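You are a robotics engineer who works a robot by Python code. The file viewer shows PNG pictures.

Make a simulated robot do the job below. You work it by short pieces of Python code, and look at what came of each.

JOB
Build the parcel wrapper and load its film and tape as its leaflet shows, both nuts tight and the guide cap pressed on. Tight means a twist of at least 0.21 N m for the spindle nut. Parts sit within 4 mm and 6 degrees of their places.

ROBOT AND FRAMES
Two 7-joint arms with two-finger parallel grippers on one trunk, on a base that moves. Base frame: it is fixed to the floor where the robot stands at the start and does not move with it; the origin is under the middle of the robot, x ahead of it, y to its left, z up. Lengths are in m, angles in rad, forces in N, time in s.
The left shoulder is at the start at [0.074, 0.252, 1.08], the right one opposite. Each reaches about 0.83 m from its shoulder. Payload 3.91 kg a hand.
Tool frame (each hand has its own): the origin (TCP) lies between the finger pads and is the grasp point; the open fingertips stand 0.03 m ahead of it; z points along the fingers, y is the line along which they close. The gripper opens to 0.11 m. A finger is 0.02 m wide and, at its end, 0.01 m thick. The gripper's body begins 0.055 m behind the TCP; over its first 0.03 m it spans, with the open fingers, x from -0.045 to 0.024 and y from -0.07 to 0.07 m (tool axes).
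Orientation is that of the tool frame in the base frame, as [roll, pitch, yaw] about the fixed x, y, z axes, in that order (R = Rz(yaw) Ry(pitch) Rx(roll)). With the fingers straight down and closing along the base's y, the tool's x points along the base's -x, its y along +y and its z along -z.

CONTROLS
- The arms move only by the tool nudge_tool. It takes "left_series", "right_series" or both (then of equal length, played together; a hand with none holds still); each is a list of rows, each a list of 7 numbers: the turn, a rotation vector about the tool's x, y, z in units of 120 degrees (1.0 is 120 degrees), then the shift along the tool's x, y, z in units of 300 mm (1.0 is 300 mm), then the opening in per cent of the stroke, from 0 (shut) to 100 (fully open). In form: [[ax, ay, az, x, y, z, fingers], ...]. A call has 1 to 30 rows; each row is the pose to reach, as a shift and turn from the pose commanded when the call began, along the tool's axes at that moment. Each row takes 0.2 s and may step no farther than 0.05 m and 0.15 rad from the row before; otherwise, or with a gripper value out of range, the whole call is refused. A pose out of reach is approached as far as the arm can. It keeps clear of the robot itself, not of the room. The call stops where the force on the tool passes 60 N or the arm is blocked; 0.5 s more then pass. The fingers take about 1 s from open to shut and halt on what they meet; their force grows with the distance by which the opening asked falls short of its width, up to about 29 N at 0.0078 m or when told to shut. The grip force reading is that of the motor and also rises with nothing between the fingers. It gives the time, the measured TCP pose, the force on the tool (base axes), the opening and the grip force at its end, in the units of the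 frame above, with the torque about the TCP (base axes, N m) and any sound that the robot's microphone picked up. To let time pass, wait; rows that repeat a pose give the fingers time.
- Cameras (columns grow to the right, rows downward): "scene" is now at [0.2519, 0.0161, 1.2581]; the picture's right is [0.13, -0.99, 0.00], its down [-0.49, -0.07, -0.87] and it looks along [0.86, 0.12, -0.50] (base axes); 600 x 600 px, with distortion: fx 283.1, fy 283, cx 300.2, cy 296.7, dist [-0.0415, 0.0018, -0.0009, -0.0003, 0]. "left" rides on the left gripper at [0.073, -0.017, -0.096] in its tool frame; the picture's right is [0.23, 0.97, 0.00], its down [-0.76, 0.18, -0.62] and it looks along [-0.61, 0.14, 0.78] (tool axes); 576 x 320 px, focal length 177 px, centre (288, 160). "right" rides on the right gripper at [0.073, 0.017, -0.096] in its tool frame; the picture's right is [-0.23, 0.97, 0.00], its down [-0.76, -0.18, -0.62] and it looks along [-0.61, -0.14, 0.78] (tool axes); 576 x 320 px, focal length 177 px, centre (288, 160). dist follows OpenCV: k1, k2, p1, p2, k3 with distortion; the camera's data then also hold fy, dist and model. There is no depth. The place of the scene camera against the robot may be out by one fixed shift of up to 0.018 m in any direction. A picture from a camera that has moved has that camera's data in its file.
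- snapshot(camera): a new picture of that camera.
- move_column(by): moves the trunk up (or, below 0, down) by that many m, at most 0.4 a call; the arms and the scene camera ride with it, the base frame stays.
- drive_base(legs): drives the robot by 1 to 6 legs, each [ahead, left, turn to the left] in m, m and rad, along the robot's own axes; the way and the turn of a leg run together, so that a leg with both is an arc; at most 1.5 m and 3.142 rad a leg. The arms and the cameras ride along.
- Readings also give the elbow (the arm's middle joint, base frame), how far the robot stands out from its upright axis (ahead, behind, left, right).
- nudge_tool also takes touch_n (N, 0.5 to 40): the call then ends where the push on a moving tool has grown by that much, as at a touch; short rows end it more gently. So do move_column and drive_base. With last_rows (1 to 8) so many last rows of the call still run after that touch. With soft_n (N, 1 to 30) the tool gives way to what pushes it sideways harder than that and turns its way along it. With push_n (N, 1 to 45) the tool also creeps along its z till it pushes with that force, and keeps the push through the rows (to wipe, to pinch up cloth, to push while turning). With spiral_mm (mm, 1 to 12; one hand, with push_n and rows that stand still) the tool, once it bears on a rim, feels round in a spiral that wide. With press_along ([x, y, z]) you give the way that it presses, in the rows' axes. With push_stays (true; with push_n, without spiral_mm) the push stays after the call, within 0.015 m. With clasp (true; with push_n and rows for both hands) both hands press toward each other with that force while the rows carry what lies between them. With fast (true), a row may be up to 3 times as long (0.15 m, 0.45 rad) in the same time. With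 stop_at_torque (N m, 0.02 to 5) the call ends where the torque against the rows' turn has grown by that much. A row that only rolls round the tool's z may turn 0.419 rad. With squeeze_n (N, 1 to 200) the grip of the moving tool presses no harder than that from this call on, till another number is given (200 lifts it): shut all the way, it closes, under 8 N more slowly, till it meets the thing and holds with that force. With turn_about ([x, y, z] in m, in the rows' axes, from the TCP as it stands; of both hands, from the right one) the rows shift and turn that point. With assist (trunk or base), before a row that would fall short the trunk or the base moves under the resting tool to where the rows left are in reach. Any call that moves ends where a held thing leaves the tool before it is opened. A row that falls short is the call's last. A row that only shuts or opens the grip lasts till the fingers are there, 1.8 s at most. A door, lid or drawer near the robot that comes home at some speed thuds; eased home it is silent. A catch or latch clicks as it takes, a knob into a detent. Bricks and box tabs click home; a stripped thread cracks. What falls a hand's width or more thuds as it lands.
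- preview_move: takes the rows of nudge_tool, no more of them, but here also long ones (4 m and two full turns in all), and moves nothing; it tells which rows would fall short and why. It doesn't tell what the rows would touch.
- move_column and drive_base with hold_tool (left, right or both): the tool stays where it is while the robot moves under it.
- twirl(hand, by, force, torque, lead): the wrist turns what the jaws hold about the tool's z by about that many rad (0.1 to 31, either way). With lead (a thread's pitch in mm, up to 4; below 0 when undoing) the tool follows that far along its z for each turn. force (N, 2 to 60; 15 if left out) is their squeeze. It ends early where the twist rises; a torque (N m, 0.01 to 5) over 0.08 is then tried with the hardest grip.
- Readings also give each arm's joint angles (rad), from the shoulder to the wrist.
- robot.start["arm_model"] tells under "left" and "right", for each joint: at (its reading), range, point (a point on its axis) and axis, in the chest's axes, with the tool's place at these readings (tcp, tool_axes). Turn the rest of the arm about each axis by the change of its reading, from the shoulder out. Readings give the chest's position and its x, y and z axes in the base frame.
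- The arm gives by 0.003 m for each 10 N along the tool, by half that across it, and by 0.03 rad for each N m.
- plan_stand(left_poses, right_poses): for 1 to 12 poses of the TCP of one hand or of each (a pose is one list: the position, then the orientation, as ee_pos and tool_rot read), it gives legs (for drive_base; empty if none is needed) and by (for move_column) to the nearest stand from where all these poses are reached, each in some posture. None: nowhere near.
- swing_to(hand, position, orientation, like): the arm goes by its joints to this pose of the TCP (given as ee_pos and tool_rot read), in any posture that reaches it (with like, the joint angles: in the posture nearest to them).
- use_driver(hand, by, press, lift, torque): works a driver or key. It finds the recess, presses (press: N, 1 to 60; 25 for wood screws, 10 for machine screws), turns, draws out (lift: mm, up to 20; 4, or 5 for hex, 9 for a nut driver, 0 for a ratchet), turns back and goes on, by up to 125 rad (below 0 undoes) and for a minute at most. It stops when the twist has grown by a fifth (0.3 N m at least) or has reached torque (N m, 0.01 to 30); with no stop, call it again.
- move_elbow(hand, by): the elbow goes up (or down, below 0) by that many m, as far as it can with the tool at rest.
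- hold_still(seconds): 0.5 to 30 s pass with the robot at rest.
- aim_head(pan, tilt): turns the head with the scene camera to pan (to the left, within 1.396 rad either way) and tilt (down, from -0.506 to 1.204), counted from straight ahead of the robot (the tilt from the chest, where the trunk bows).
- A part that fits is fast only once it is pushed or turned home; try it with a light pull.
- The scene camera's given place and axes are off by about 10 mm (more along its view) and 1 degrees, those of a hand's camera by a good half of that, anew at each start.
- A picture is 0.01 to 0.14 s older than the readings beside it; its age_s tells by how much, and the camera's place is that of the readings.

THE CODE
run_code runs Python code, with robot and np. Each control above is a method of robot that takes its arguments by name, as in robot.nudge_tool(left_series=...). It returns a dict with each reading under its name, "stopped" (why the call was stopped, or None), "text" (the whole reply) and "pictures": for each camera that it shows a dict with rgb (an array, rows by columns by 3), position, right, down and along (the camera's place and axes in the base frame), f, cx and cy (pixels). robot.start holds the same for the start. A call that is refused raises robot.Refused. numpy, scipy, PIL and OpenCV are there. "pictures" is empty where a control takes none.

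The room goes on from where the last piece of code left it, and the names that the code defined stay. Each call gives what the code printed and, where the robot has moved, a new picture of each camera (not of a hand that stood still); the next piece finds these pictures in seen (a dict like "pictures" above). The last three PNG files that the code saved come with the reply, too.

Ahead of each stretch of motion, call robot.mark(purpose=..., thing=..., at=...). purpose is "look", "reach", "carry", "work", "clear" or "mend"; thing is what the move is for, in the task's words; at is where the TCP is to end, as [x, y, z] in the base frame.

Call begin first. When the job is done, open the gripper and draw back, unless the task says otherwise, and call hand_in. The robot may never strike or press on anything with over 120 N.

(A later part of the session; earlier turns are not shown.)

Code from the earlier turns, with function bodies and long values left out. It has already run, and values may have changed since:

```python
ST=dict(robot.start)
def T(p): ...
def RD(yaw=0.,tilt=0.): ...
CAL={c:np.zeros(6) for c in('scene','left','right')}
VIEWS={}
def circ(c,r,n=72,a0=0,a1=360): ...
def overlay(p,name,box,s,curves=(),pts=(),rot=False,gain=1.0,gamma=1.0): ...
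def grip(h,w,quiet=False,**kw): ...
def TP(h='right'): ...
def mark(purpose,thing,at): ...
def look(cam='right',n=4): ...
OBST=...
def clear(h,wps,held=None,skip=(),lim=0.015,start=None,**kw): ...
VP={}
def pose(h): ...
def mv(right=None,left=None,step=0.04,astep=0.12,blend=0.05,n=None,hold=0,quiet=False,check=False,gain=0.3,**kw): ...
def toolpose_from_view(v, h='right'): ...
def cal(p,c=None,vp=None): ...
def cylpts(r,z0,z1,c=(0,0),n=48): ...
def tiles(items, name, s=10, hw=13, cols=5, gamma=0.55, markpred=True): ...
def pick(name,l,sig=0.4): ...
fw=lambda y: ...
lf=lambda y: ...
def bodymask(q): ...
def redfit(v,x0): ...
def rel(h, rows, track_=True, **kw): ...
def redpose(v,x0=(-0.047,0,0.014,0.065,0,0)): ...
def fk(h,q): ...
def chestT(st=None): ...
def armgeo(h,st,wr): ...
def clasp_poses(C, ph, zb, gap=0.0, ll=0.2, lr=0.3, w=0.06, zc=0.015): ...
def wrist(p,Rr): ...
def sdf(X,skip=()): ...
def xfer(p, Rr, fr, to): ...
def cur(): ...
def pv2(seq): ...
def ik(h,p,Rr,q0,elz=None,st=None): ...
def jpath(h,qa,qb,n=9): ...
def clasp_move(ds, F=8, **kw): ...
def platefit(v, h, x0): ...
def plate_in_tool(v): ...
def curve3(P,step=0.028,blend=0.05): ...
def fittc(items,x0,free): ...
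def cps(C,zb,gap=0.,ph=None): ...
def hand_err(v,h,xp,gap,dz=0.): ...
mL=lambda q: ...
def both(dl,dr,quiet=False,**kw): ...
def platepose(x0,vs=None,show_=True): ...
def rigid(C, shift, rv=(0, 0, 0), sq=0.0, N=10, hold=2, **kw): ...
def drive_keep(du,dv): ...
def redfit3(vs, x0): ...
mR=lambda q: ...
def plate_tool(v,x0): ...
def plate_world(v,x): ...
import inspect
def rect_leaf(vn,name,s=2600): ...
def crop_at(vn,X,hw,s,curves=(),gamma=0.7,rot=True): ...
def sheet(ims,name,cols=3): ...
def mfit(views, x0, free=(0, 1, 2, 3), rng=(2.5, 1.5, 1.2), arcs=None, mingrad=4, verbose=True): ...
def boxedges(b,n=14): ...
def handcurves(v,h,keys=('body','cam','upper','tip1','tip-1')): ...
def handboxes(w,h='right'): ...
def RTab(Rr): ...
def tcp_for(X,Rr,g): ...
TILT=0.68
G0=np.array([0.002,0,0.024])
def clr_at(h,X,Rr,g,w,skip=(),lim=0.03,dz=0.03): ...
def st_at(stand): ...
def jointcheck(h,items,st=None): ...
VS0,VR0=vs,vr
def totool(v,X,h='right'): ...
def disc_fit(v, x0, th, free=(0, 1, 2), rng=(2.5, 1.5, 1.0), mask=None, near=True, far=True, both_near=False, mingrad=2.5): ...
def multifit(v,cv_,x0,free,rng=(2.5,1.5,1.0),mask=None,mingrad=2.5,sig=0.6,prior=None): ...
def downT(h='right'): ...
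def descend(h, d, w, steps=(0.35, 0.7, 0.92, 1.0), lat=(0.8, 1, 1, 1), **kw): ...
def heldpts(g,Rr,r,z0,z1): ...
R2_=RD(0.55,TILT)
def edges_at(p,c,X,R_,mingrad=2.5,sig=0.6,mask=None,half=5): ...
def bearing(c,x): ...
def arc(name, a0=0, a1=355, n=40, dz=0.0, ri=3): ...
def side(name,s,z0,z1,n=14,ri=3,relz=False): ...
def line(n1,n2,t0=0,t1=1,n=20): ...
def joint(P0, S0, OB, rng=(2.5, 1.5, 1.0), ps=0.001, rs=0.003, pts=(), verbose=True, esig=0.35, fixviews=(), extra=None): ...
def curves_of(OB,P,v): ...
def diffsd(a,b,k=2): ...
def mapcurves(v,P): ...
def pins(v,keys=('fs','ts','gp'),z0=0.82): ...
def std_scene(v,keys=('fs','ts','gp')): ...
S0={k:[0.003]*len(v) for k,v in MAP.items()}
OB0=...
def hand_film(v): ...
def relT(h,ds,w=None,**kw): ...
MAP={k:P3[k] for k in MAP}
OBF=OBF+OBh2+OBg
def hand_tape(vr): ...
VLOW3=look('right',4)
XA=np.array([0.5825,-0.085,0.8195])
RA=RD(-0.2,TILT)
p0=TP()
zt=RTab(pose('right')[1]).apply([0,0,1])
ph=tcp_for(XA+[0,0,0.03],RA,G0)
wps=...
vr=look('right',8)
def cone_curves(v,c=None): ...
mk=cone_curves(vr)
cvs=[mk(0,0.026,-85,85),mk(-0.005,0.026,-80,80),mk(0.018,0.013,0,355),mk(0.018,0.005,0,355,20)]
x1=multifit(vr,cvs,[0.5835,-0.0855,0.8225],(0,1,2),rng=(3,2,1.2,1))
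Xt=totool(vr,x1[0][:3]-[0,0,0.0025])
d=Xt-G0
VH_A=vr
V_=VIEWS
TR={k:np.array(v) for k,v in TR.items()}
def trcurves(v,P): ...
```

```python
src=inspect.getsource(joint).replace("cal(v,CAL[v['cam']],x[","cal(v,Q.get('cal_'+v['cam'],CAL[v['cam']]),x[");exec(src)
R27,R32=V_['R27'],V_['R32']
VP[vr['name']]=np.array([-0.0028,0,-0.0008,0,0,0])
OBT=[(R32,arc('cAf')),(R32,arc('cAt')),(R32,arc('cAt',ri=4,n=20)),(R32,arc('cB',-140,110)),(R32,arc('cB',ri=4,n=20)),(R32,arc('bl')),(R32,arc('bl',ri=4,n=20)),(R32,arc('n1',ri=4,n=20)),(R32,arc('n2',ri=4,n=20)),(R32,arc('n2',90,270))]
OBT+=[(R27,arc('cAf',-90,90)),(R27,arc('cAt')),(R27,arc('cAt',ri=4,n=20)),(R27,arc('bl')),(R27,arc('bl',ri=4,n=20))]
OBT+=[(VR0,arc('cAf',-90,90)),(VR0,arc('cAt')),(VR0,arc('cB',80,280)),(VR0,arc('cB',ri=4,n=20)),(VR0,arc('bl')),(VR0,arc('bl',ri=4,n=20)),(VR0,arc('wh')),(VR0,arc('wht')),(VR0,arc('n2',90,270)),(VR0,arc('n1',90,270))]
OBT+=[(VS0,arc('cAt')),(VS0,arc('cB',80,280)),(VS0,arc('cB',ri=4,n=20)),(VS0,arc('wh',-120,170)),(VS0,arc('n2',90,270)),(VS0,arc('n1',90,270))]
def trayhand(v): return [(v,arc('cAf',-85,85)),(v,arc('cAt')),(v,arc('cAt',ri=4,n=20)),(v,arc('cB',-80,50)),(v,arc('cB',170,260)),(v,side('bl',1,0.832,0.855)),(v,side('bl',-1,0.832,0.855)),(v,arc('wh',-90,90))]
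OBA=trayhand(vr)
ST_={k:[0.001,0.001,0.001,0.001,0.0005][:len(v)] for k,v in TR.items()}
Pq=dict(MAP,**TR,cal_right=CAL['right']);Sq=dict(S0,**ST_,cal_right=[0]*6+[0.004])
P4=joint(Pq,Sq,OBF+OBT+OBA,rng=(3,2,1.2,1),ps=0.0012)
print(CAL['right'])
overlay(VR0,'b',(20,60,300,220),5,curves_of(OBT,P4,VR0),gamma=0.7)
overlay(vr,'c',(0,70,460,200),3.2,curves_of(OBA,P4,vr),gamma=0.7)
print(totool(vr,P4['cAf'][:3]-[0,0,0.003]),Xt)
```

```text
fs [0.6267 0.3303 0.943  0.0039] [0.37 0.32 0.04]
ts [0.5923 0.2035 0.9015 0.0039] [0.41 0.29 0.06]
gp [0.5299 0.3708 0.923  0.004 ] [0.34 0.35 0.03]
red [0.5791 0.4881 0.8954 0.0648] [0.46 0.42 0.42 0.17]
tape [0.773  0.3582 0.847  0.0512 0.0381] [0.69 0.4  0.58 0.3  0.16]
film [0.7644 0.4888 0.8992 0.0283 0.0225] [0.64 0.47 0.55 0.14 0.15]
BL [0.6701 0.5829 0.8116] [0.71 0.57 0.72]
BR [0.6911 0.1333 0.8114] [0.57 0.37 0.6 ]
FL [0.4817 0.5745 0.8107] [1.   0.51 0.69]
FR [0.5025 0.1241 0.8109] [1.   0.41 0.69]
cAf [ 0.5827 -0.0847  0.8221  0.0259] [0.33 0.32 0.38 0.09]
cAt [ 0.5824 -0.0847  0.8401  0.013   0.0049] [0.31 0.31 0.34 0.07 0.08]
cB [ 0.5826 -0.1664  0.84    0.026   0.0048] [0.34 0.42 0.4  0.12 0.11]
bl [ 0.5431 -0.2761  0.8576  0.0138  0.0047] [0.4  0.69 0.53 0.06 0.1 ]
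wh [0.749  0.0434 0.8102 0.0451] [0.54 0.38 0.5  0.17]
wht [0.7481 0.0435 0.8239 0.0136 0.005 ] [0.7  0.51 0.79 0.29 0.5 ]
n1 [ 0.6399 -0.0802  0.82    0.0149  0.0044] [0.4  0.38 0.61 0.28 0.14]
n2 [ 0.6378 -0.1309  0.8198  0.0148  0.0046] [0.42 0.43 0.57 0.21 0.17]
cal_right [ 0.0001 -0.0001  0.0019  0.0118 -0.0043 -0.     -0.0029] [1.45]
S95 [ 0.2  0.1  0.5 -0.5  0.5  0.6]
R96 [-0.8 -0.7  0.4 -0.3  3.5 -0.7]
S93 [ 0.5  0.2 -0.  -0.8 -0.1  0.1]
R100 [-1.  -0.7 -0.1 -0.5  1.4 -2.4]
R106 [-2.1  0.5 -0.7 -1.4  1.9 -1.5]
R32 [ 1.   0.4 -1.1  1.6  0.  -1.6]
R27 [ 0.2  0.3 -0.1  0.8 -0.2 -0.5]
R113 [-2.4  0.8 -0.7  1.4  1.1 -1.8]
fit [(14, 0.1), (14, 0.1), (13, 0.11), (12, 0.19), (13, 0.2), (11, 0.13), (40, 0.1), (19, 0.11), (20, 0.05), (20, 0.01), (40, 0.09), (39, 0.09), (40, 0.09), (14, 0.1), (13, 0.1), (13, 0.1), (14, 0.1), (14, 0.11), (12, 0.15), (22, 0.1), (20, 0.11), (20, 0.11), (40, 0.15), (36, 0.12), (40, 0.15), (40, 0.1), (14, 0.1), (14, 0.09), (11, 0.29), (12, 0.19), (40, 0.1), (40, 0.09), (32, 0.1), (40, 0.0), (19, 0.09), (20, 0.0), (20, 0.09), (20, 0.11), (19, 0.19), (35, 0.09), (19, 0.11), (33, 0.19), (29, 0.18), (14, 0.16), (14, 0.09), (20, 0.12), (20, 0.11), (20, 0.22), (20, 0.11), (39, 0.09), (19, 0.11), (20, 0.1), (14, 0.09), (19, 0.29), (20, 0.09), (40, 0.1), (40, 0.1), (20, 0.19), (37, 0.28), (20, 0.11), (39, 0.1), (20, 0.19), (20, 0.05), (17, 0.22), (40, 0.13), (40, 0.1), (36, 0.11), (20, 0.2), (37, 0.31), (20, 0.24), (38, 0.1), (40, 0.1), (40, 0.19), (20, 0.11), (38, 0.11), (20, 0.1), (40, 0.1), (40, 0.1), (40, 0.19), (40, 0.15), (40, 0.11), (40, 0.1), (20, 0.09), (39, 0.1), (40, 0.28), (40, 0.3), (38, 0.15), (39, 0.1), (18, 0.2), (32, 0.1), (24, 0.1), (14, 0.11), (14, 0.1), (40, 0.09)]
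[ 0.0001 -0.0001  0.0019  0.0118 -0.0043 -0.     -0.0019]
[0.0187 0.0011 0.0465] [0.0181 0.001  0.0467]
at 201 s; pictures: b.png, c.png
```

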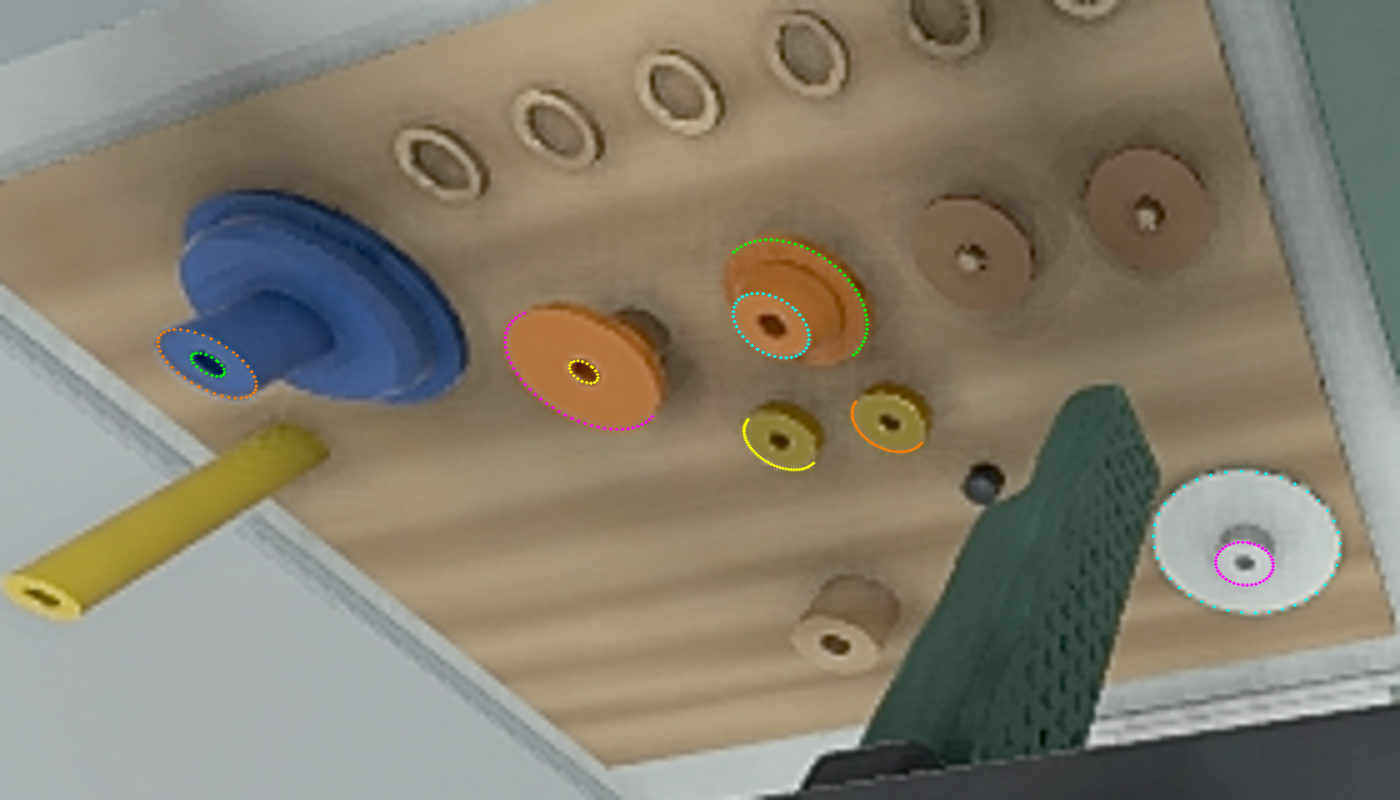

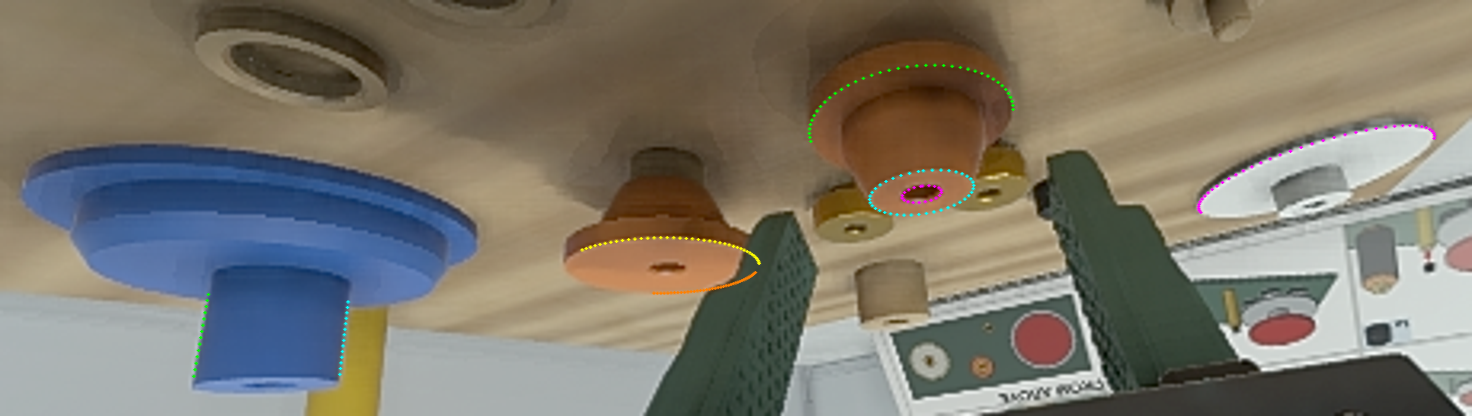

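```python
CAL['right']=P4['cal_right'].copy();MAP={k:P4[k] for k in MAP};TR={k:P4[k] for k in TR}
Xt=totool(vr,TR['cAf'][:3]-[0,0,0.003]);d=Xt-G0
r=descend('right',d,0.064,touch_n=6)
assert not r['stopped']
r=grip('right',0,squeeze_n=24);assert 0.049<ST['right_width']<0.054
vr=look('right',8);VG_A=vr
pt,Rt=toolpose_from_view(vr);Xh=pt+Rt.apply(G0)+[0,0,0.003]
def coneA_ob(v): return [(v,arc('held',-75,75)),(v,arc('held',-75,75,dz=-0.006)),(v,arc('held',dz=0.018,ri=4)),(v,arc('held',dz=0.018,ri=5,n=20))]
Pq=dict(held=list(Xh)+[0.0259,0.013,0.0049],held_t=[0,0]);Sq=dict(held=[.003]*3+[0]*3,held_t=[.02,.02])
P5=joint(Pq,Sq,coneA_ob(vr),rng=(3,2,1.2,1),fixviews=(vr['name'],))
GA=totool(vr,P5['held'][:3]-[0,0,0.003]);print(GA)
overlay(vr,'a',(240,95,336,175),12,curves_of(coneA_ob(vr),P5,vr),gamma=0.6)
```

```text
t=202.7 stop=None
 right T[ 0.5707 -0.0822  0.8413] rv[-0.068 -0.676 -0.191] F[ 0.4 -0.9 -0.4] M[-0.02 -0.01  0.01] w 0.0632 ff 0.0 elbow[ 0.23 -0.26  1.06] q7 -1.866
t=203.5 stop=None
 right T[ 0.5707 -0.0822  0.8413] rv[-0.068 -0.676 -0.191] F[-0.4 -0.3 -0.5] M[-0.01  0.    0.  ] w 0.0497 ff 22.5 elbow[ 0.23 -0.26  1.07] q7 -1.854
 * left_mean force: [-0.39, -0.07, -0.11]
 * right_mean force: [0.24, -0.35, -0.03]
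held [ 0.5841 -0.0839  0.8244  0.0259  0.013   0.0049] [0.41 0.23 0.14]
held_t [ 0.0024 -0.0004] [7.28 6.45]
R114 [-0.  0.  0. -0. -0. -0.]
fit [(33, 0.19), (38, 0.2), (36, 0.12), (20, 0.3)]
[ 0.0018 -0.      0.0246]
at 204 s; pictures: scene, right, a.png
```

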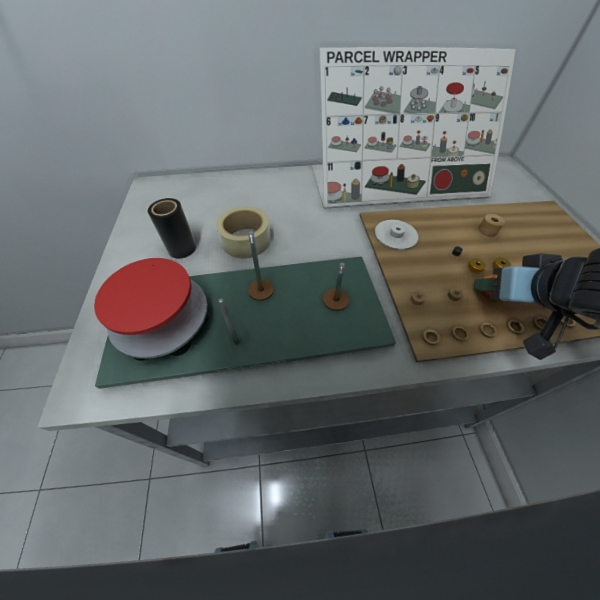

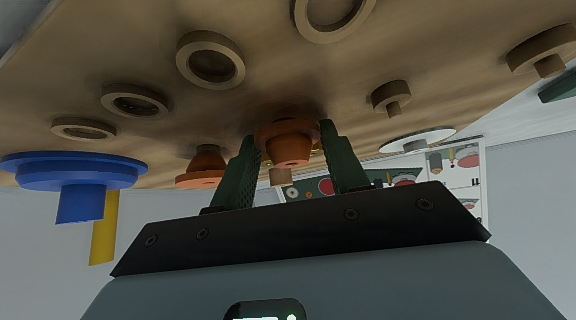

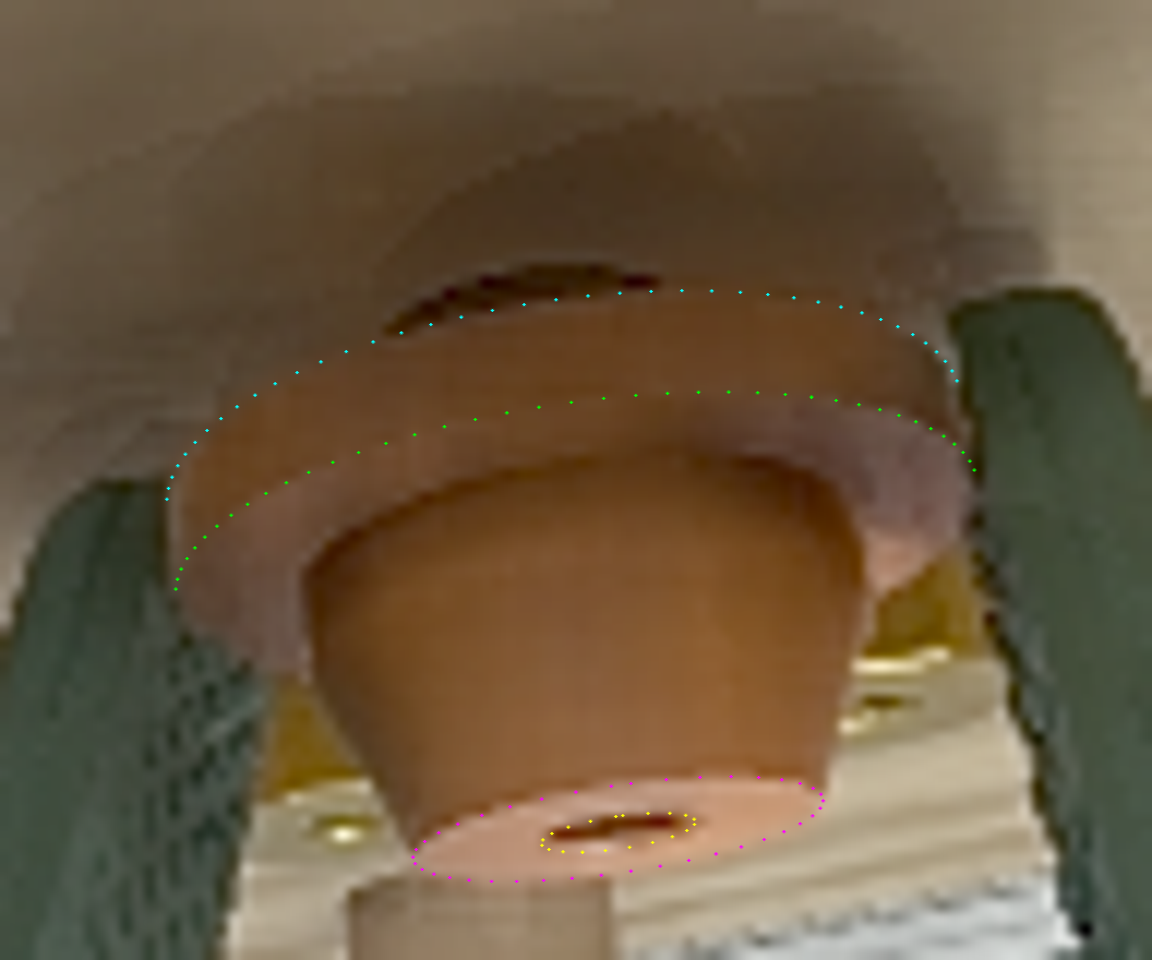

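```python
OBST.pop('cA');OBST.pop('cA2');OBST['pegA']=(0.5827,-0.0847,0.012,0.8,0.83)
p0=TP();fT=MAP['fs'][:3].copy()
wps=[(p0+[0,0,0.04],None,None),(tcp_for([0.595,0.08,0.965],RD(0.1,TILT),GA),RD(0.1,TILT),None),(tcp_for([fT[0]-0.002,fT[1]-0.02,0.982],R2_,GA),R2_,None),(tcp_for([fT[0]+0.001,fT[1],0.957],R2_,GA),R2_,None)]
clear('right',wps,held=heldpts(GA,RA,0.026,-0.003,0.003),lim=0.025,blend=0.03)
mark('carry','orange cone',tcp_for([fT[0],fT[1],0.825],R2_,GA))
r=mv(right=wps,check=True,step=0.035,blend=0.03)
vr=look('right',8);vs=look('scene',6)
pt,Rt=toolpose_from_view(vr);Xh=pt+Rt.apply(GA)+[0,0,0.003]
def hand_film(v): return [(v,side('fs',s,0.85,0.922,20)) for s in(-1,1)]+[(v,arc('red',-180,40)),(v,line('BL','BR',0.3,0.98)),(v,arc('tape',10,120,ri=4)),(v,arc('tape',-20,70)),(v,side('film',1,0.805,0.85)),(v,side('film',-1,0.805,0.89))]
OBh=hand_film(vr)+coneA_ob(vr)
OBs=std_scene(vs)+[(vs,arc('film',ri=4)),(vs,arc('film',100,260)),(vs,arc('held',-25,80,dz=-0.006))]
Pq=dict(MAP,held=list(Xh)+[0.0259,0.013,0.0049],held_t=[0,0]);Sq=dict(S0,held=[.003]*3+[0.00005,0.00005,0],held_t=[.02,.02])
P2=joint(Pq,Sq,OBF+OBh+OBs,rng=(3,2,1.2,1),verbose=False)
print(VP[vr['name']]*1000,'spindle-held',(P2['fs'][:3]-P2['held'][:3]).round(4),diffsd('fs','held'),totool(vr,P2['held'][:3]-[0,0,0.003]),GA,P2['held_t'])
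overlay(vr,'a',(200,0,420,180),6,curves_of(OBh,P2,vr),gamma=0.7)
overlay(vs,'b',(220,200,300,300),10,curves_of(OBs,P2,vs),gamma=0.7)
```

```text
clearance {'filmsp': (0.011, 'held', array([0.616, 0.323, 0.977])), 'cB': (0.0149, 'fing-1', array([ 0.571, -0.082,  0.848])), 'n1': (0.0138, 'held', array([ 0.571, -0.082,  0.848])), 'peg2': (0.0179, 'fing1', array([ 0.571, -0.082,  0.848])), 'pegA': (-0.0049, 'held', array([ 0.571, -0.082,  0.848])), 'table': (0.0157, 'tip1', array([ 0.571, -0.082,  0.848]))}
t=207.0 stop=None
 right T[0.6157 0.3228 0.9776] rv[ 0.188 -0.663  0.528] F[-0.4 -0.1 -0.7] M[-0.    0.03  0.01] w 0.0497 ff 23.2 elbow[ 0.49 -0.04  1.11] q7 -2.046
[-0.247  -0.4158 -0.7    -1.7147 -0.9107 -0.1974] spindle-held [ 0.0003 -0.0001 -0.0177] [0.47 0.23] [ 0.0015 -0.0001  0.025 ] [ 0.0018 -0.      0.0246] [0.0018 0.0031]
at 207 s; pictures: scene, right, a.png, b.png
```

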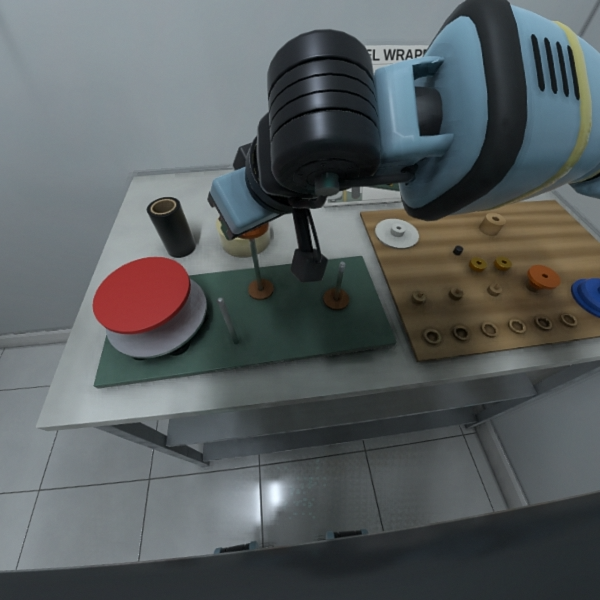

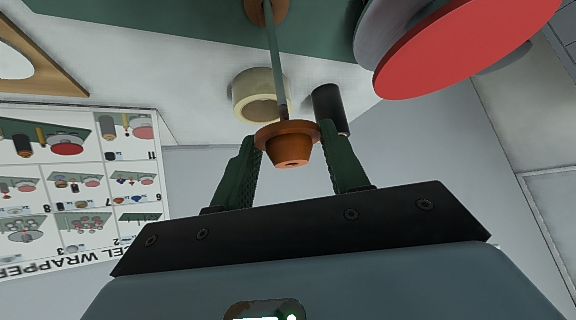

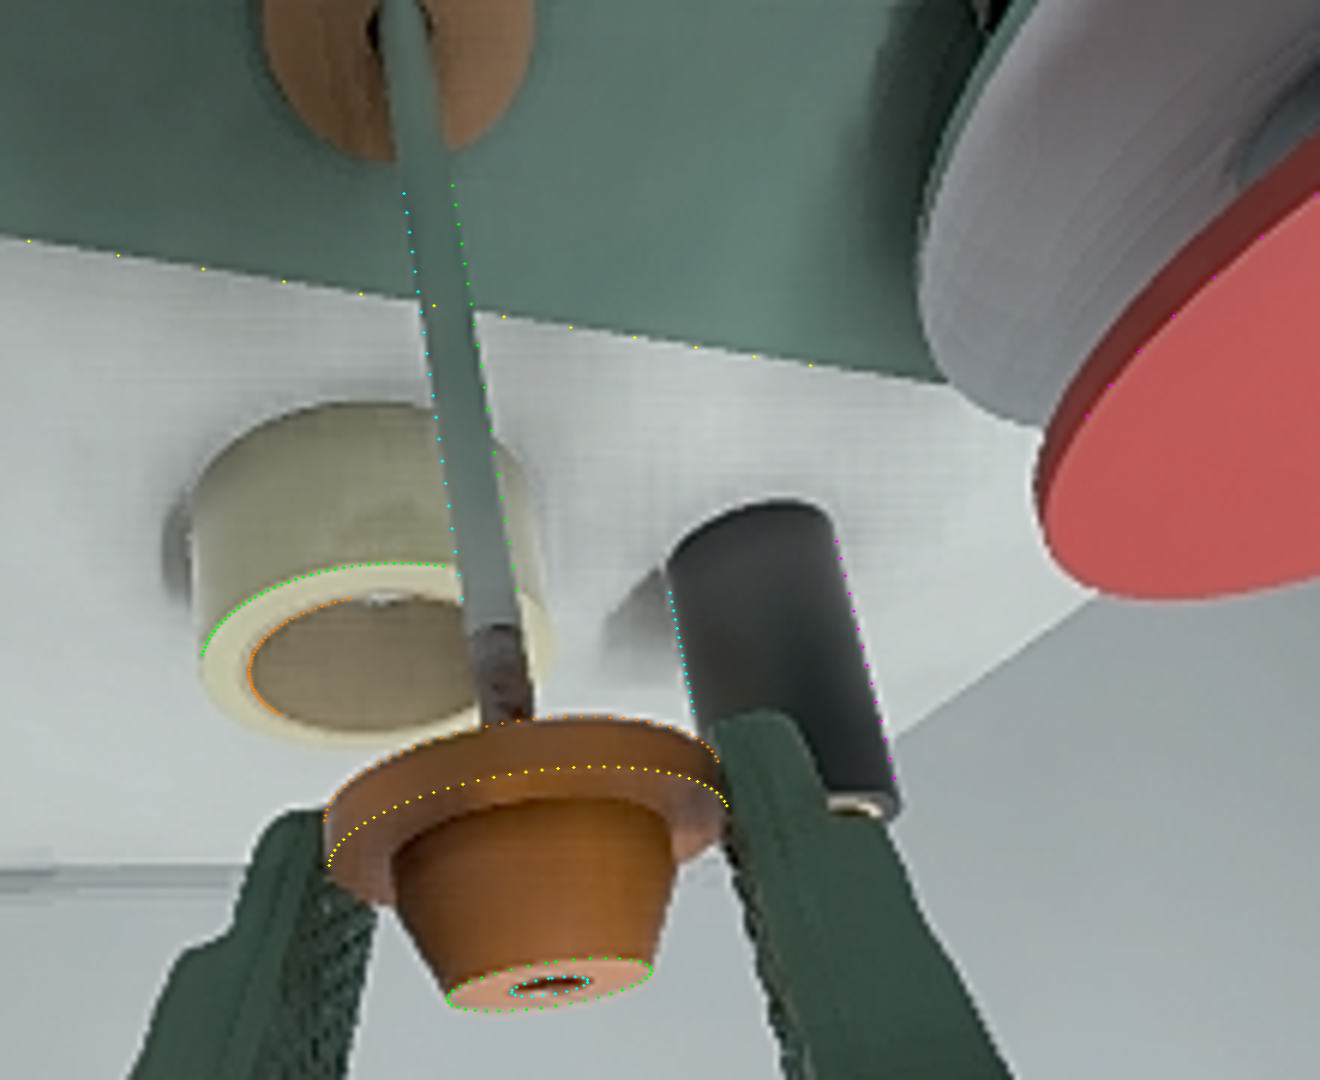

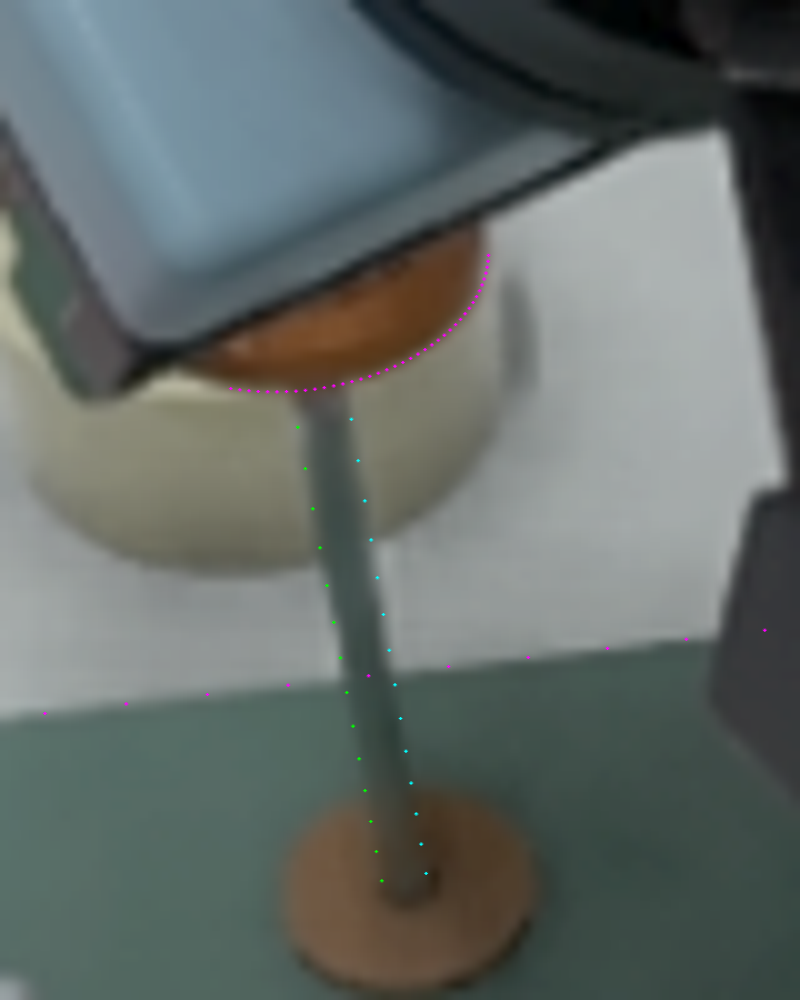

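```python
du,dv=0.0006,0.0001
r=relT('right',[(du,dv,-z) for z in(0.004,0.008,0.0105,0.0125,0.0145,0.017,0.021)],touch_n=4)
if not r['stopped']:
    r=relT('right',[(0,0,-z) for z in(0.015,0.04,0.07,0.095,0.107,0.1115)],touch_n=8)
vr=look('right',4)
overlay(vr,'a',(180,40,400,200),5,gamma=0.6)
```

```text
t=208.9 stop=None
 right T[0.6164 0.323  0.9567] rv[ 0.188 -0.663  0.528] F[ 0.4  0.4 -0.5] M[-0.03  0.01  0.01] w 0.0497 ff 22.5 elbow[ 0.48 -0.05  1.1 ] q7 -2.03
t=213.7 stop=None
 right T[0.6164 0.3232 0.8452] rv[ 0.188 -0.663  0.528] F[ 0.3 -0.9 -0.8] M[-0.01 -0.01 -0.04] w 0.0497 ff 22.6 elbow[ 0.48 -0.04  1.03] q7 -1.955
at 214 s; pictures: scene, right, a.png
```

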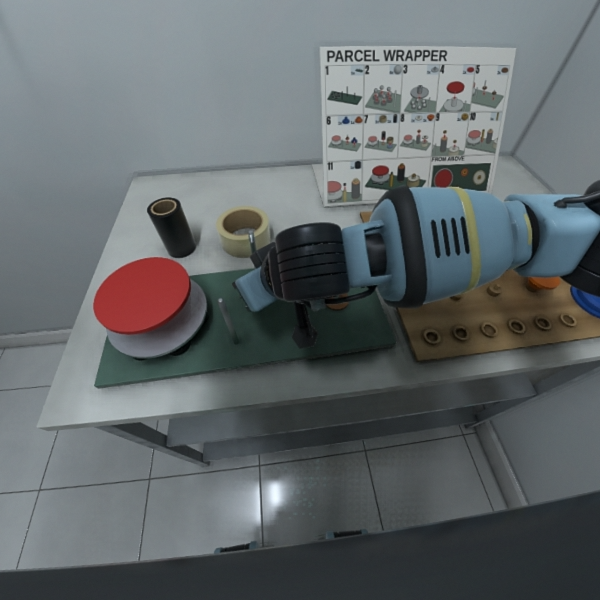

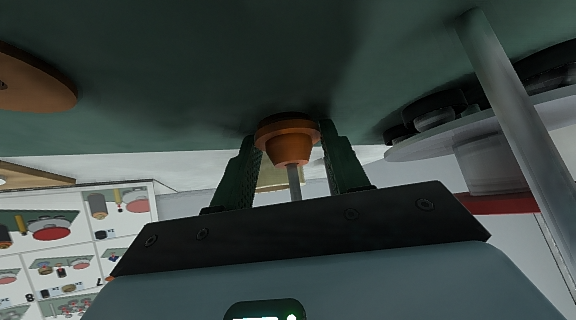

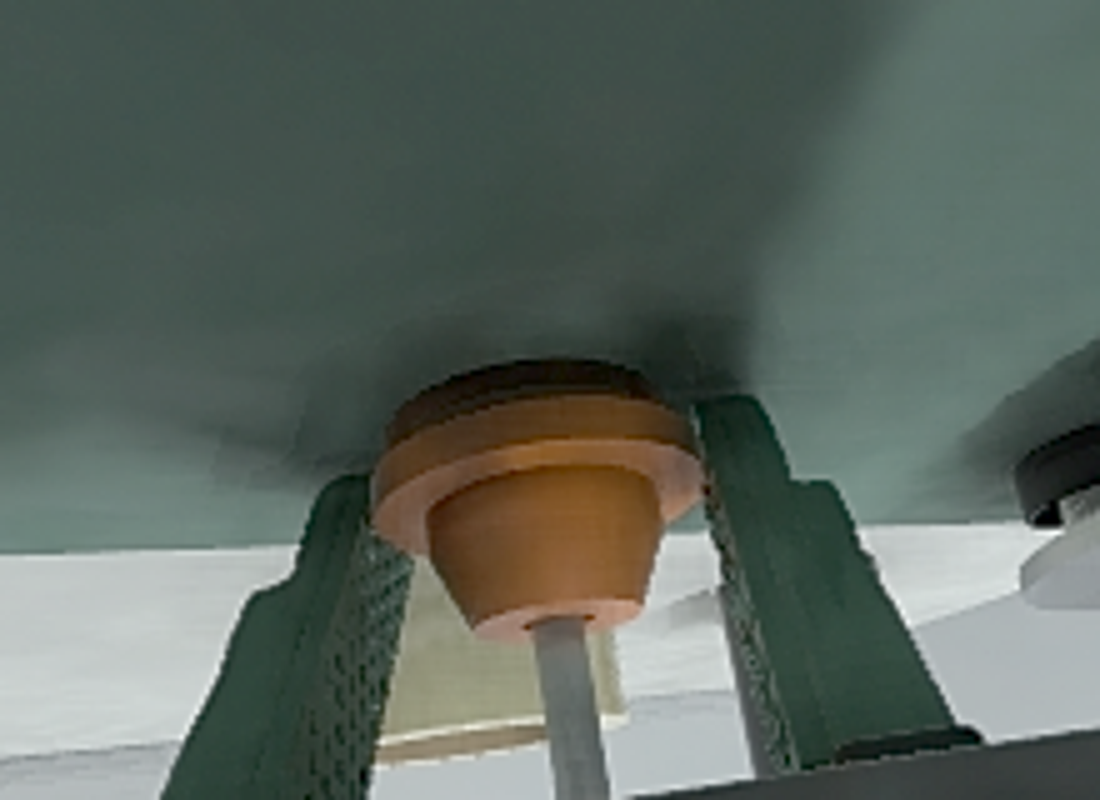

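```python
mark('clear','orange cone',TP()+[-0.04,-0.03,0.1])
r=grip('right',0.064,quiet=True)
VLOW4=look('right',4);overlay(VLOW4,'b',(180,40,420,200),5,gamma=0.6)
OBST['coneA']=(fT[0],fT[1],0.026,0.81,0.822);OBST['coneA2']=(fT[0],fT[1],0.018,0.81,0.84)
OBST['blue']=(0.5431,-0.2761,0.046,0.8,0.828);OBST['blue2']=(0.5431,-0.2761,0.014,0.8,0.858);OBST['yellow']=(0.5945,-0.356,0.011,0.8,0.906)
RB=RD(-0.35,0);GB0=np.array([0,0,0.008]);XB=TR['bl'][:3]
clr_at('right',XB,RB,GB0,0.046,skip=('blue2',))
p0=TP();zt=RTab(pose('right')[1]).apply([0,0,1]);ph=tcp_for(XB+[0,0,0.034],RB,GB0)
wps=[(p0-0.03*zt+[0,0,0.015],None,None),(p0-0.05*zt+[0,0,0.09],None,None),((0.565,0.12,0.975),RD(0.15,0.45),None),(ph+[0,0.03,0.055],RB,0.046),(ph,RB,None)]
clear('right',wps,lim=0.025);mv(right=wps,check='only')
jointcheck('right',[('blue',ph,RB),('blue lo',ph-[0,0,.034],RB),('tape hi',[0.592,0.2035,0.975],RD(0.1,0)),('tape lo',[0.592,0.2035,0.876],RD(0.1,0))])
```

```text
clearance {'yellow': (0.0246, 'body', array([ 0.543, -0.276,  0.866])), 'blue': (0.0076, 'tip1', array([ 0.543, -0.276,  0.866]))}
clearance {'guide': (0.0216, 'body', array([0.614, 0.322, 0.852])), 'filmsp': (0.0112, 'body', array([0.614, 0.322, 0.852])), 'blue2': (0.0146, 'tip-1', array([ 0.543, -0.276,  0.9  ])), 'coneA': (0.0057, 'tip1', array([0.614, 0.322, 0.852])), 'coneA2': (0.0134, 'tip1', array([0.614, 0.322, 0.852])), 'table': (0.0119, 'tip-1', array([0.614, 0.322, 0.852]))}
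20 every row is in reach
blue [ 2.24  1.46 -1.68  1.52 -1.56  1.59 -2.74] 0.0001 elbow [ 0.23 -0.26  1.08] wrist [ 0.54 -0.28  1.09]
blue lo [ 1.83  1.46 -1.32  1.52 -1.6   1.53 -2.74] 0.0001 elbow [ 0.23 -0.26  1.07] wrist [ 0.54 -0.28  1.06]
tape hi [ 2.25  0.53 -1.48  1.78 -1.43  1.7  -1.98] 0.0001 elbow [ 0.47 -0.08  1.12] wrist [0.59 0.2  1.17]
tape lo [ 2.09  0.54 -1.58  1.81 -1.59  1.55 -1.98] 0.0 elbow [ 0.47 -0.08  1.07] wrist [0.59 0.2  1.07]
at 214 s; pictures: scene, right, b.png
```

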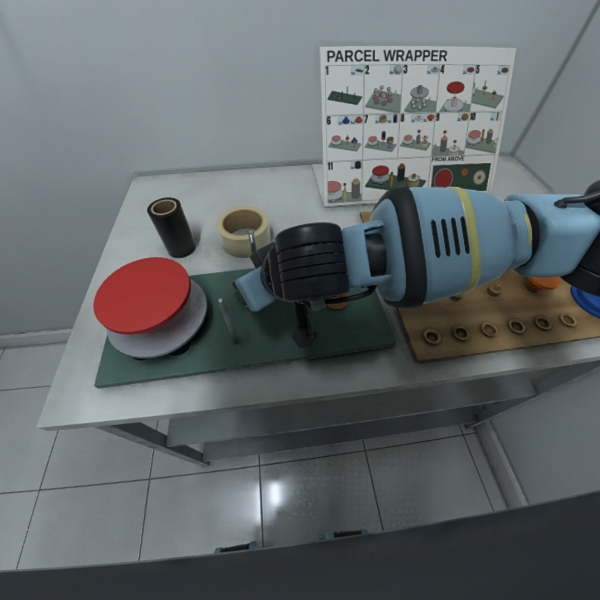

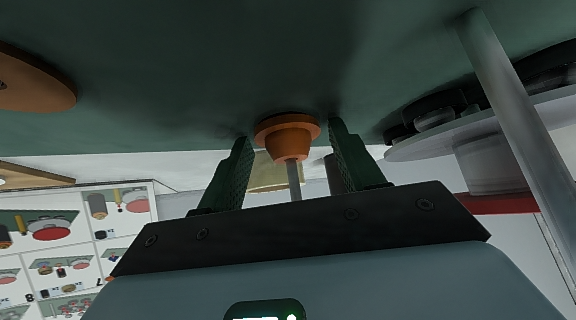

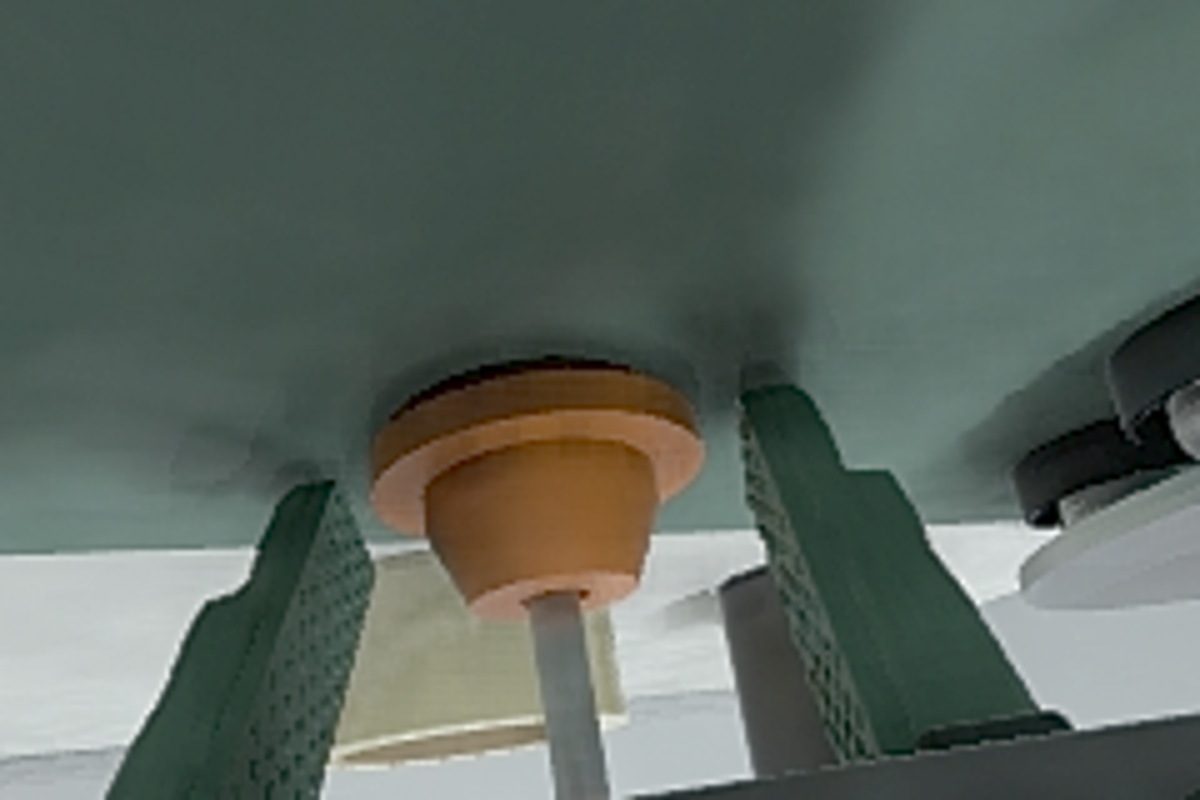

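```python
mark('reach','blue hub',tcp_for(XB,RB,GB0))
r=mv(right=wps,step=0.04)
vr=look('right',8);VH_B=vr
# hub: top centre, boss r, bore r, flange r
def blue_ob(v,nm='held'): return [(v,arc(nm)),(v,arc(nm,ri=4,n=20)),(v,arc(nm,-85,85,dz=-0.052,ri=5))]
Pq=dict(held=list(XB)+[0.0138,0.0047,0.045]);Sq=dict(held=[.003]*3+[0.00005,0,0.002])
P5=joint(Pq,Sq,blue_ob(vr)[:2],rng=(4,2.5,1.2,1),fixviews=(vr['name'],))
overlay(vr,'a',(200,20,380,190),7,curves_of(blue_ob(vr),P5,vr),gamma=0.6)
Xt=totool(vr,P5['held'][:3]);print(Xt)
```

```text
t=218.8 stop=None
 right T[ 0.5429 -0.2761  0.8994] rv[ 0.   -0.   -0.35] F[ 0.1 -0.   0. ] M[-0.04 -0.01 -0.02] w 0.0453 ff 0.0 elbow[ 0.24 -0.26  1.08] q7 -2.745
held [ 0.542  -0.2755  0.8594  0.0138  0.0047  0.045 ] [0.51 0.35 1.14 0.05 2.  ]
R119 [ 0. -0. -0.  0. -0.  0.]
fit [(37, 0.28), (20, 0.35)]
[-0.0002  0.0002  0.0392]
at 219 s; pictures: scene, right, a.png
```

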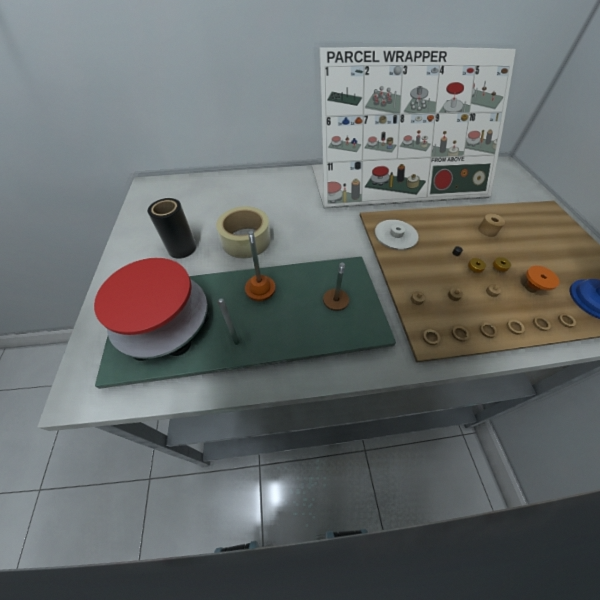

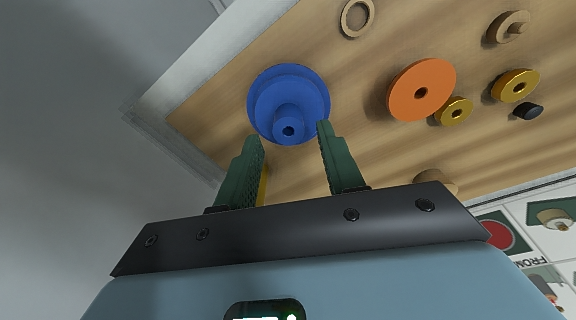

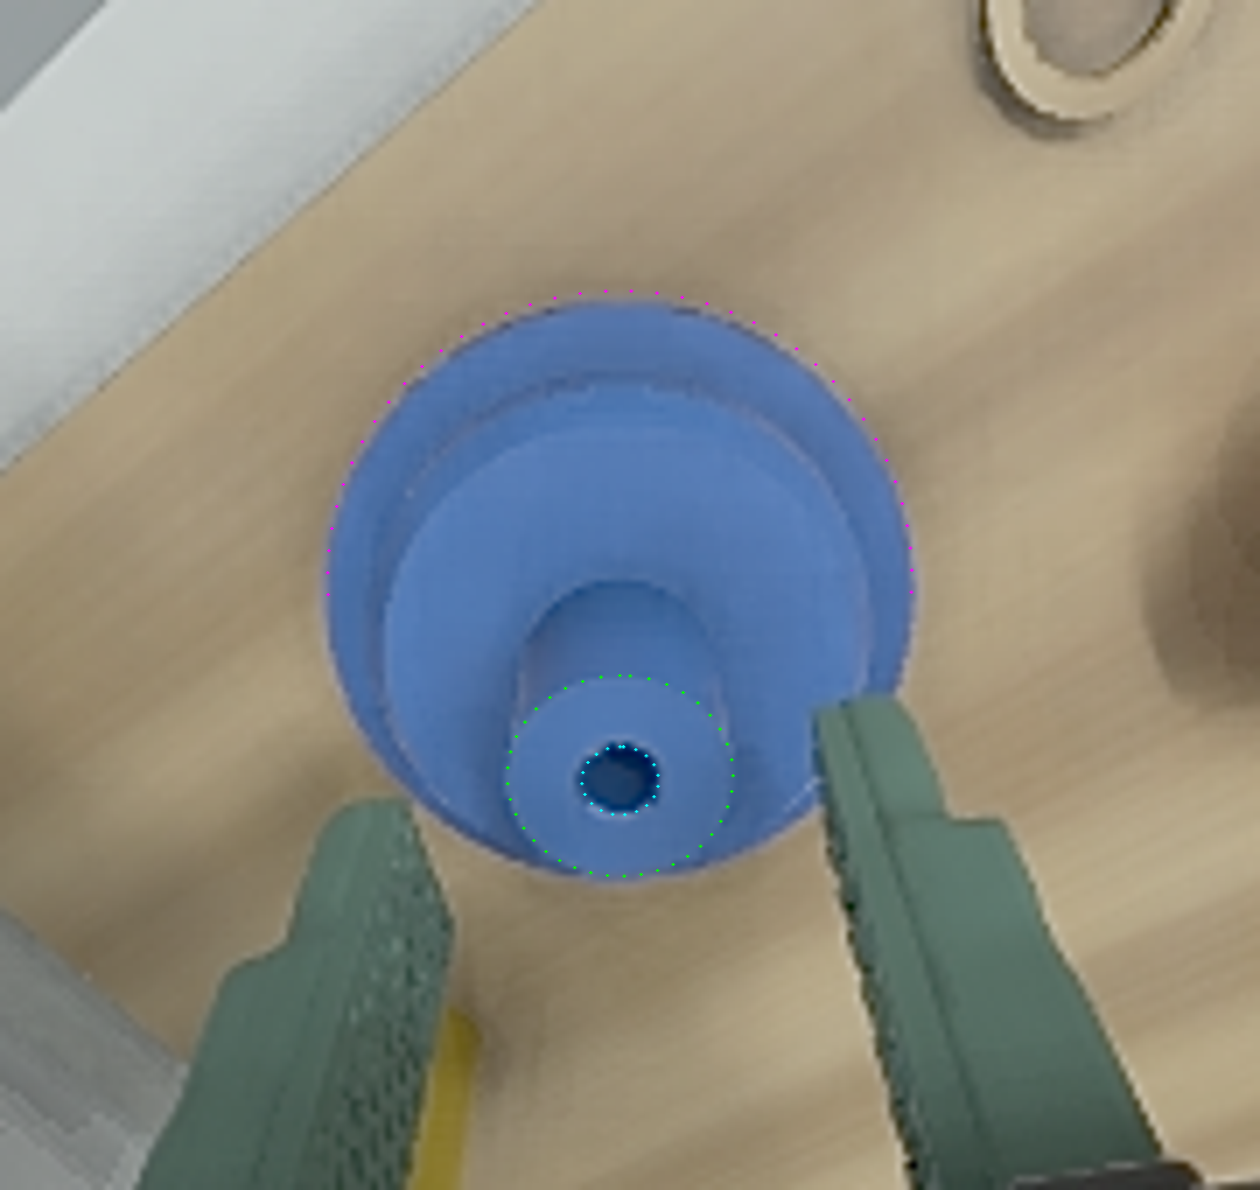

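```python
def ring(name,ri,zi,a0=0,a1=355,n=40):
    return lambda P,c:arc(name,a0,a1,n,dz=P[name][zi],ri=ri)(P,c)
TR['bl']=np.array(list(TR['bl'][:5])+[0.045,-0.049,-0.052]);ST_['bl']=[.001,.001,.001,.001,.0005,.002,.003,.003]
vr=VH_B
OBB=[(vr,arc('bl')),(vr,arc('bl',ri=4,n=20)),(vr,ring('bl',5,6,-95,130)),(vr,arc('cB',80,280)),(vr,arc('cB',ri=4,n=20)),(vr,arc('n1',ri=4,n=20)),(vr,arc('n2',ri=4,n=20)),(vr,arc('n1',90,270)),(vr,arc('n2',90,270))]
OBB+=[(VH_A,ring('bl',5,7,-75,75)),(VH_A,ring('bl',5,6,-75,75)),(R32,ring('bl',5,7,-75,75)),(VR0,ring('bl',5,7,-75,75))]
Pq=dict(MAP,**TR);Sq=dict(S0,**ST_)
P4=joint(Pq,Sq,OB0+OBT+OBA+OBB,rng=(2.5,1.5,1),ps=0.0012,verbose=False)
print({k:P4[k].round(4) for k in TR},VP[vr['name']]*1000)
overlay(vr,'a',(230,40,576,160),4.2,curves_of(OBB,P4,vr),gamma=0.6)
overlay(VH_A,'b',(0,100,170,200),8,curves_of(OBB+OBA,P4,VH_A),gamma=0.6)
Xt=totool(vr,P4['bl'][:3]);print(Xt)
```

```text
{'cAf': array([ 0.5828, -0.0848,  0.822 ,  0.026 ]), 'cAt': array([ 0.5826, -0.0847,  0.8401,  0.013 ,  0.005 ]), 'cB': array([ 0.5828, -0.1667,  0.8398,  0.026 ,  0.0049]), 'bl': array([ 0.5433, -0.2761,  0.8577,  0.0138,  0.0048,  0.0448, -0.0519, -0.0519]), 'wh': array([0.7491, 0.0434, 0.8102, 0.0451]), 'wht': array([0.7482, 0.0436, 0.8239, 0.0136, 0.005 ]), 'n1': array([ 0.64  , -0.0802,  0.8206,  0.0147,  0.0044]), 'n2': array([ 0.6379, -0.1308,  0.8203,  0.0146,  0.0045])} [ 0.6603  0.1132  0.4526 -0.984   2.2636  0.1711]
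[-0.0012 -0.0001  0.0413]
at 219 s; pictures: a.png, b.png
```

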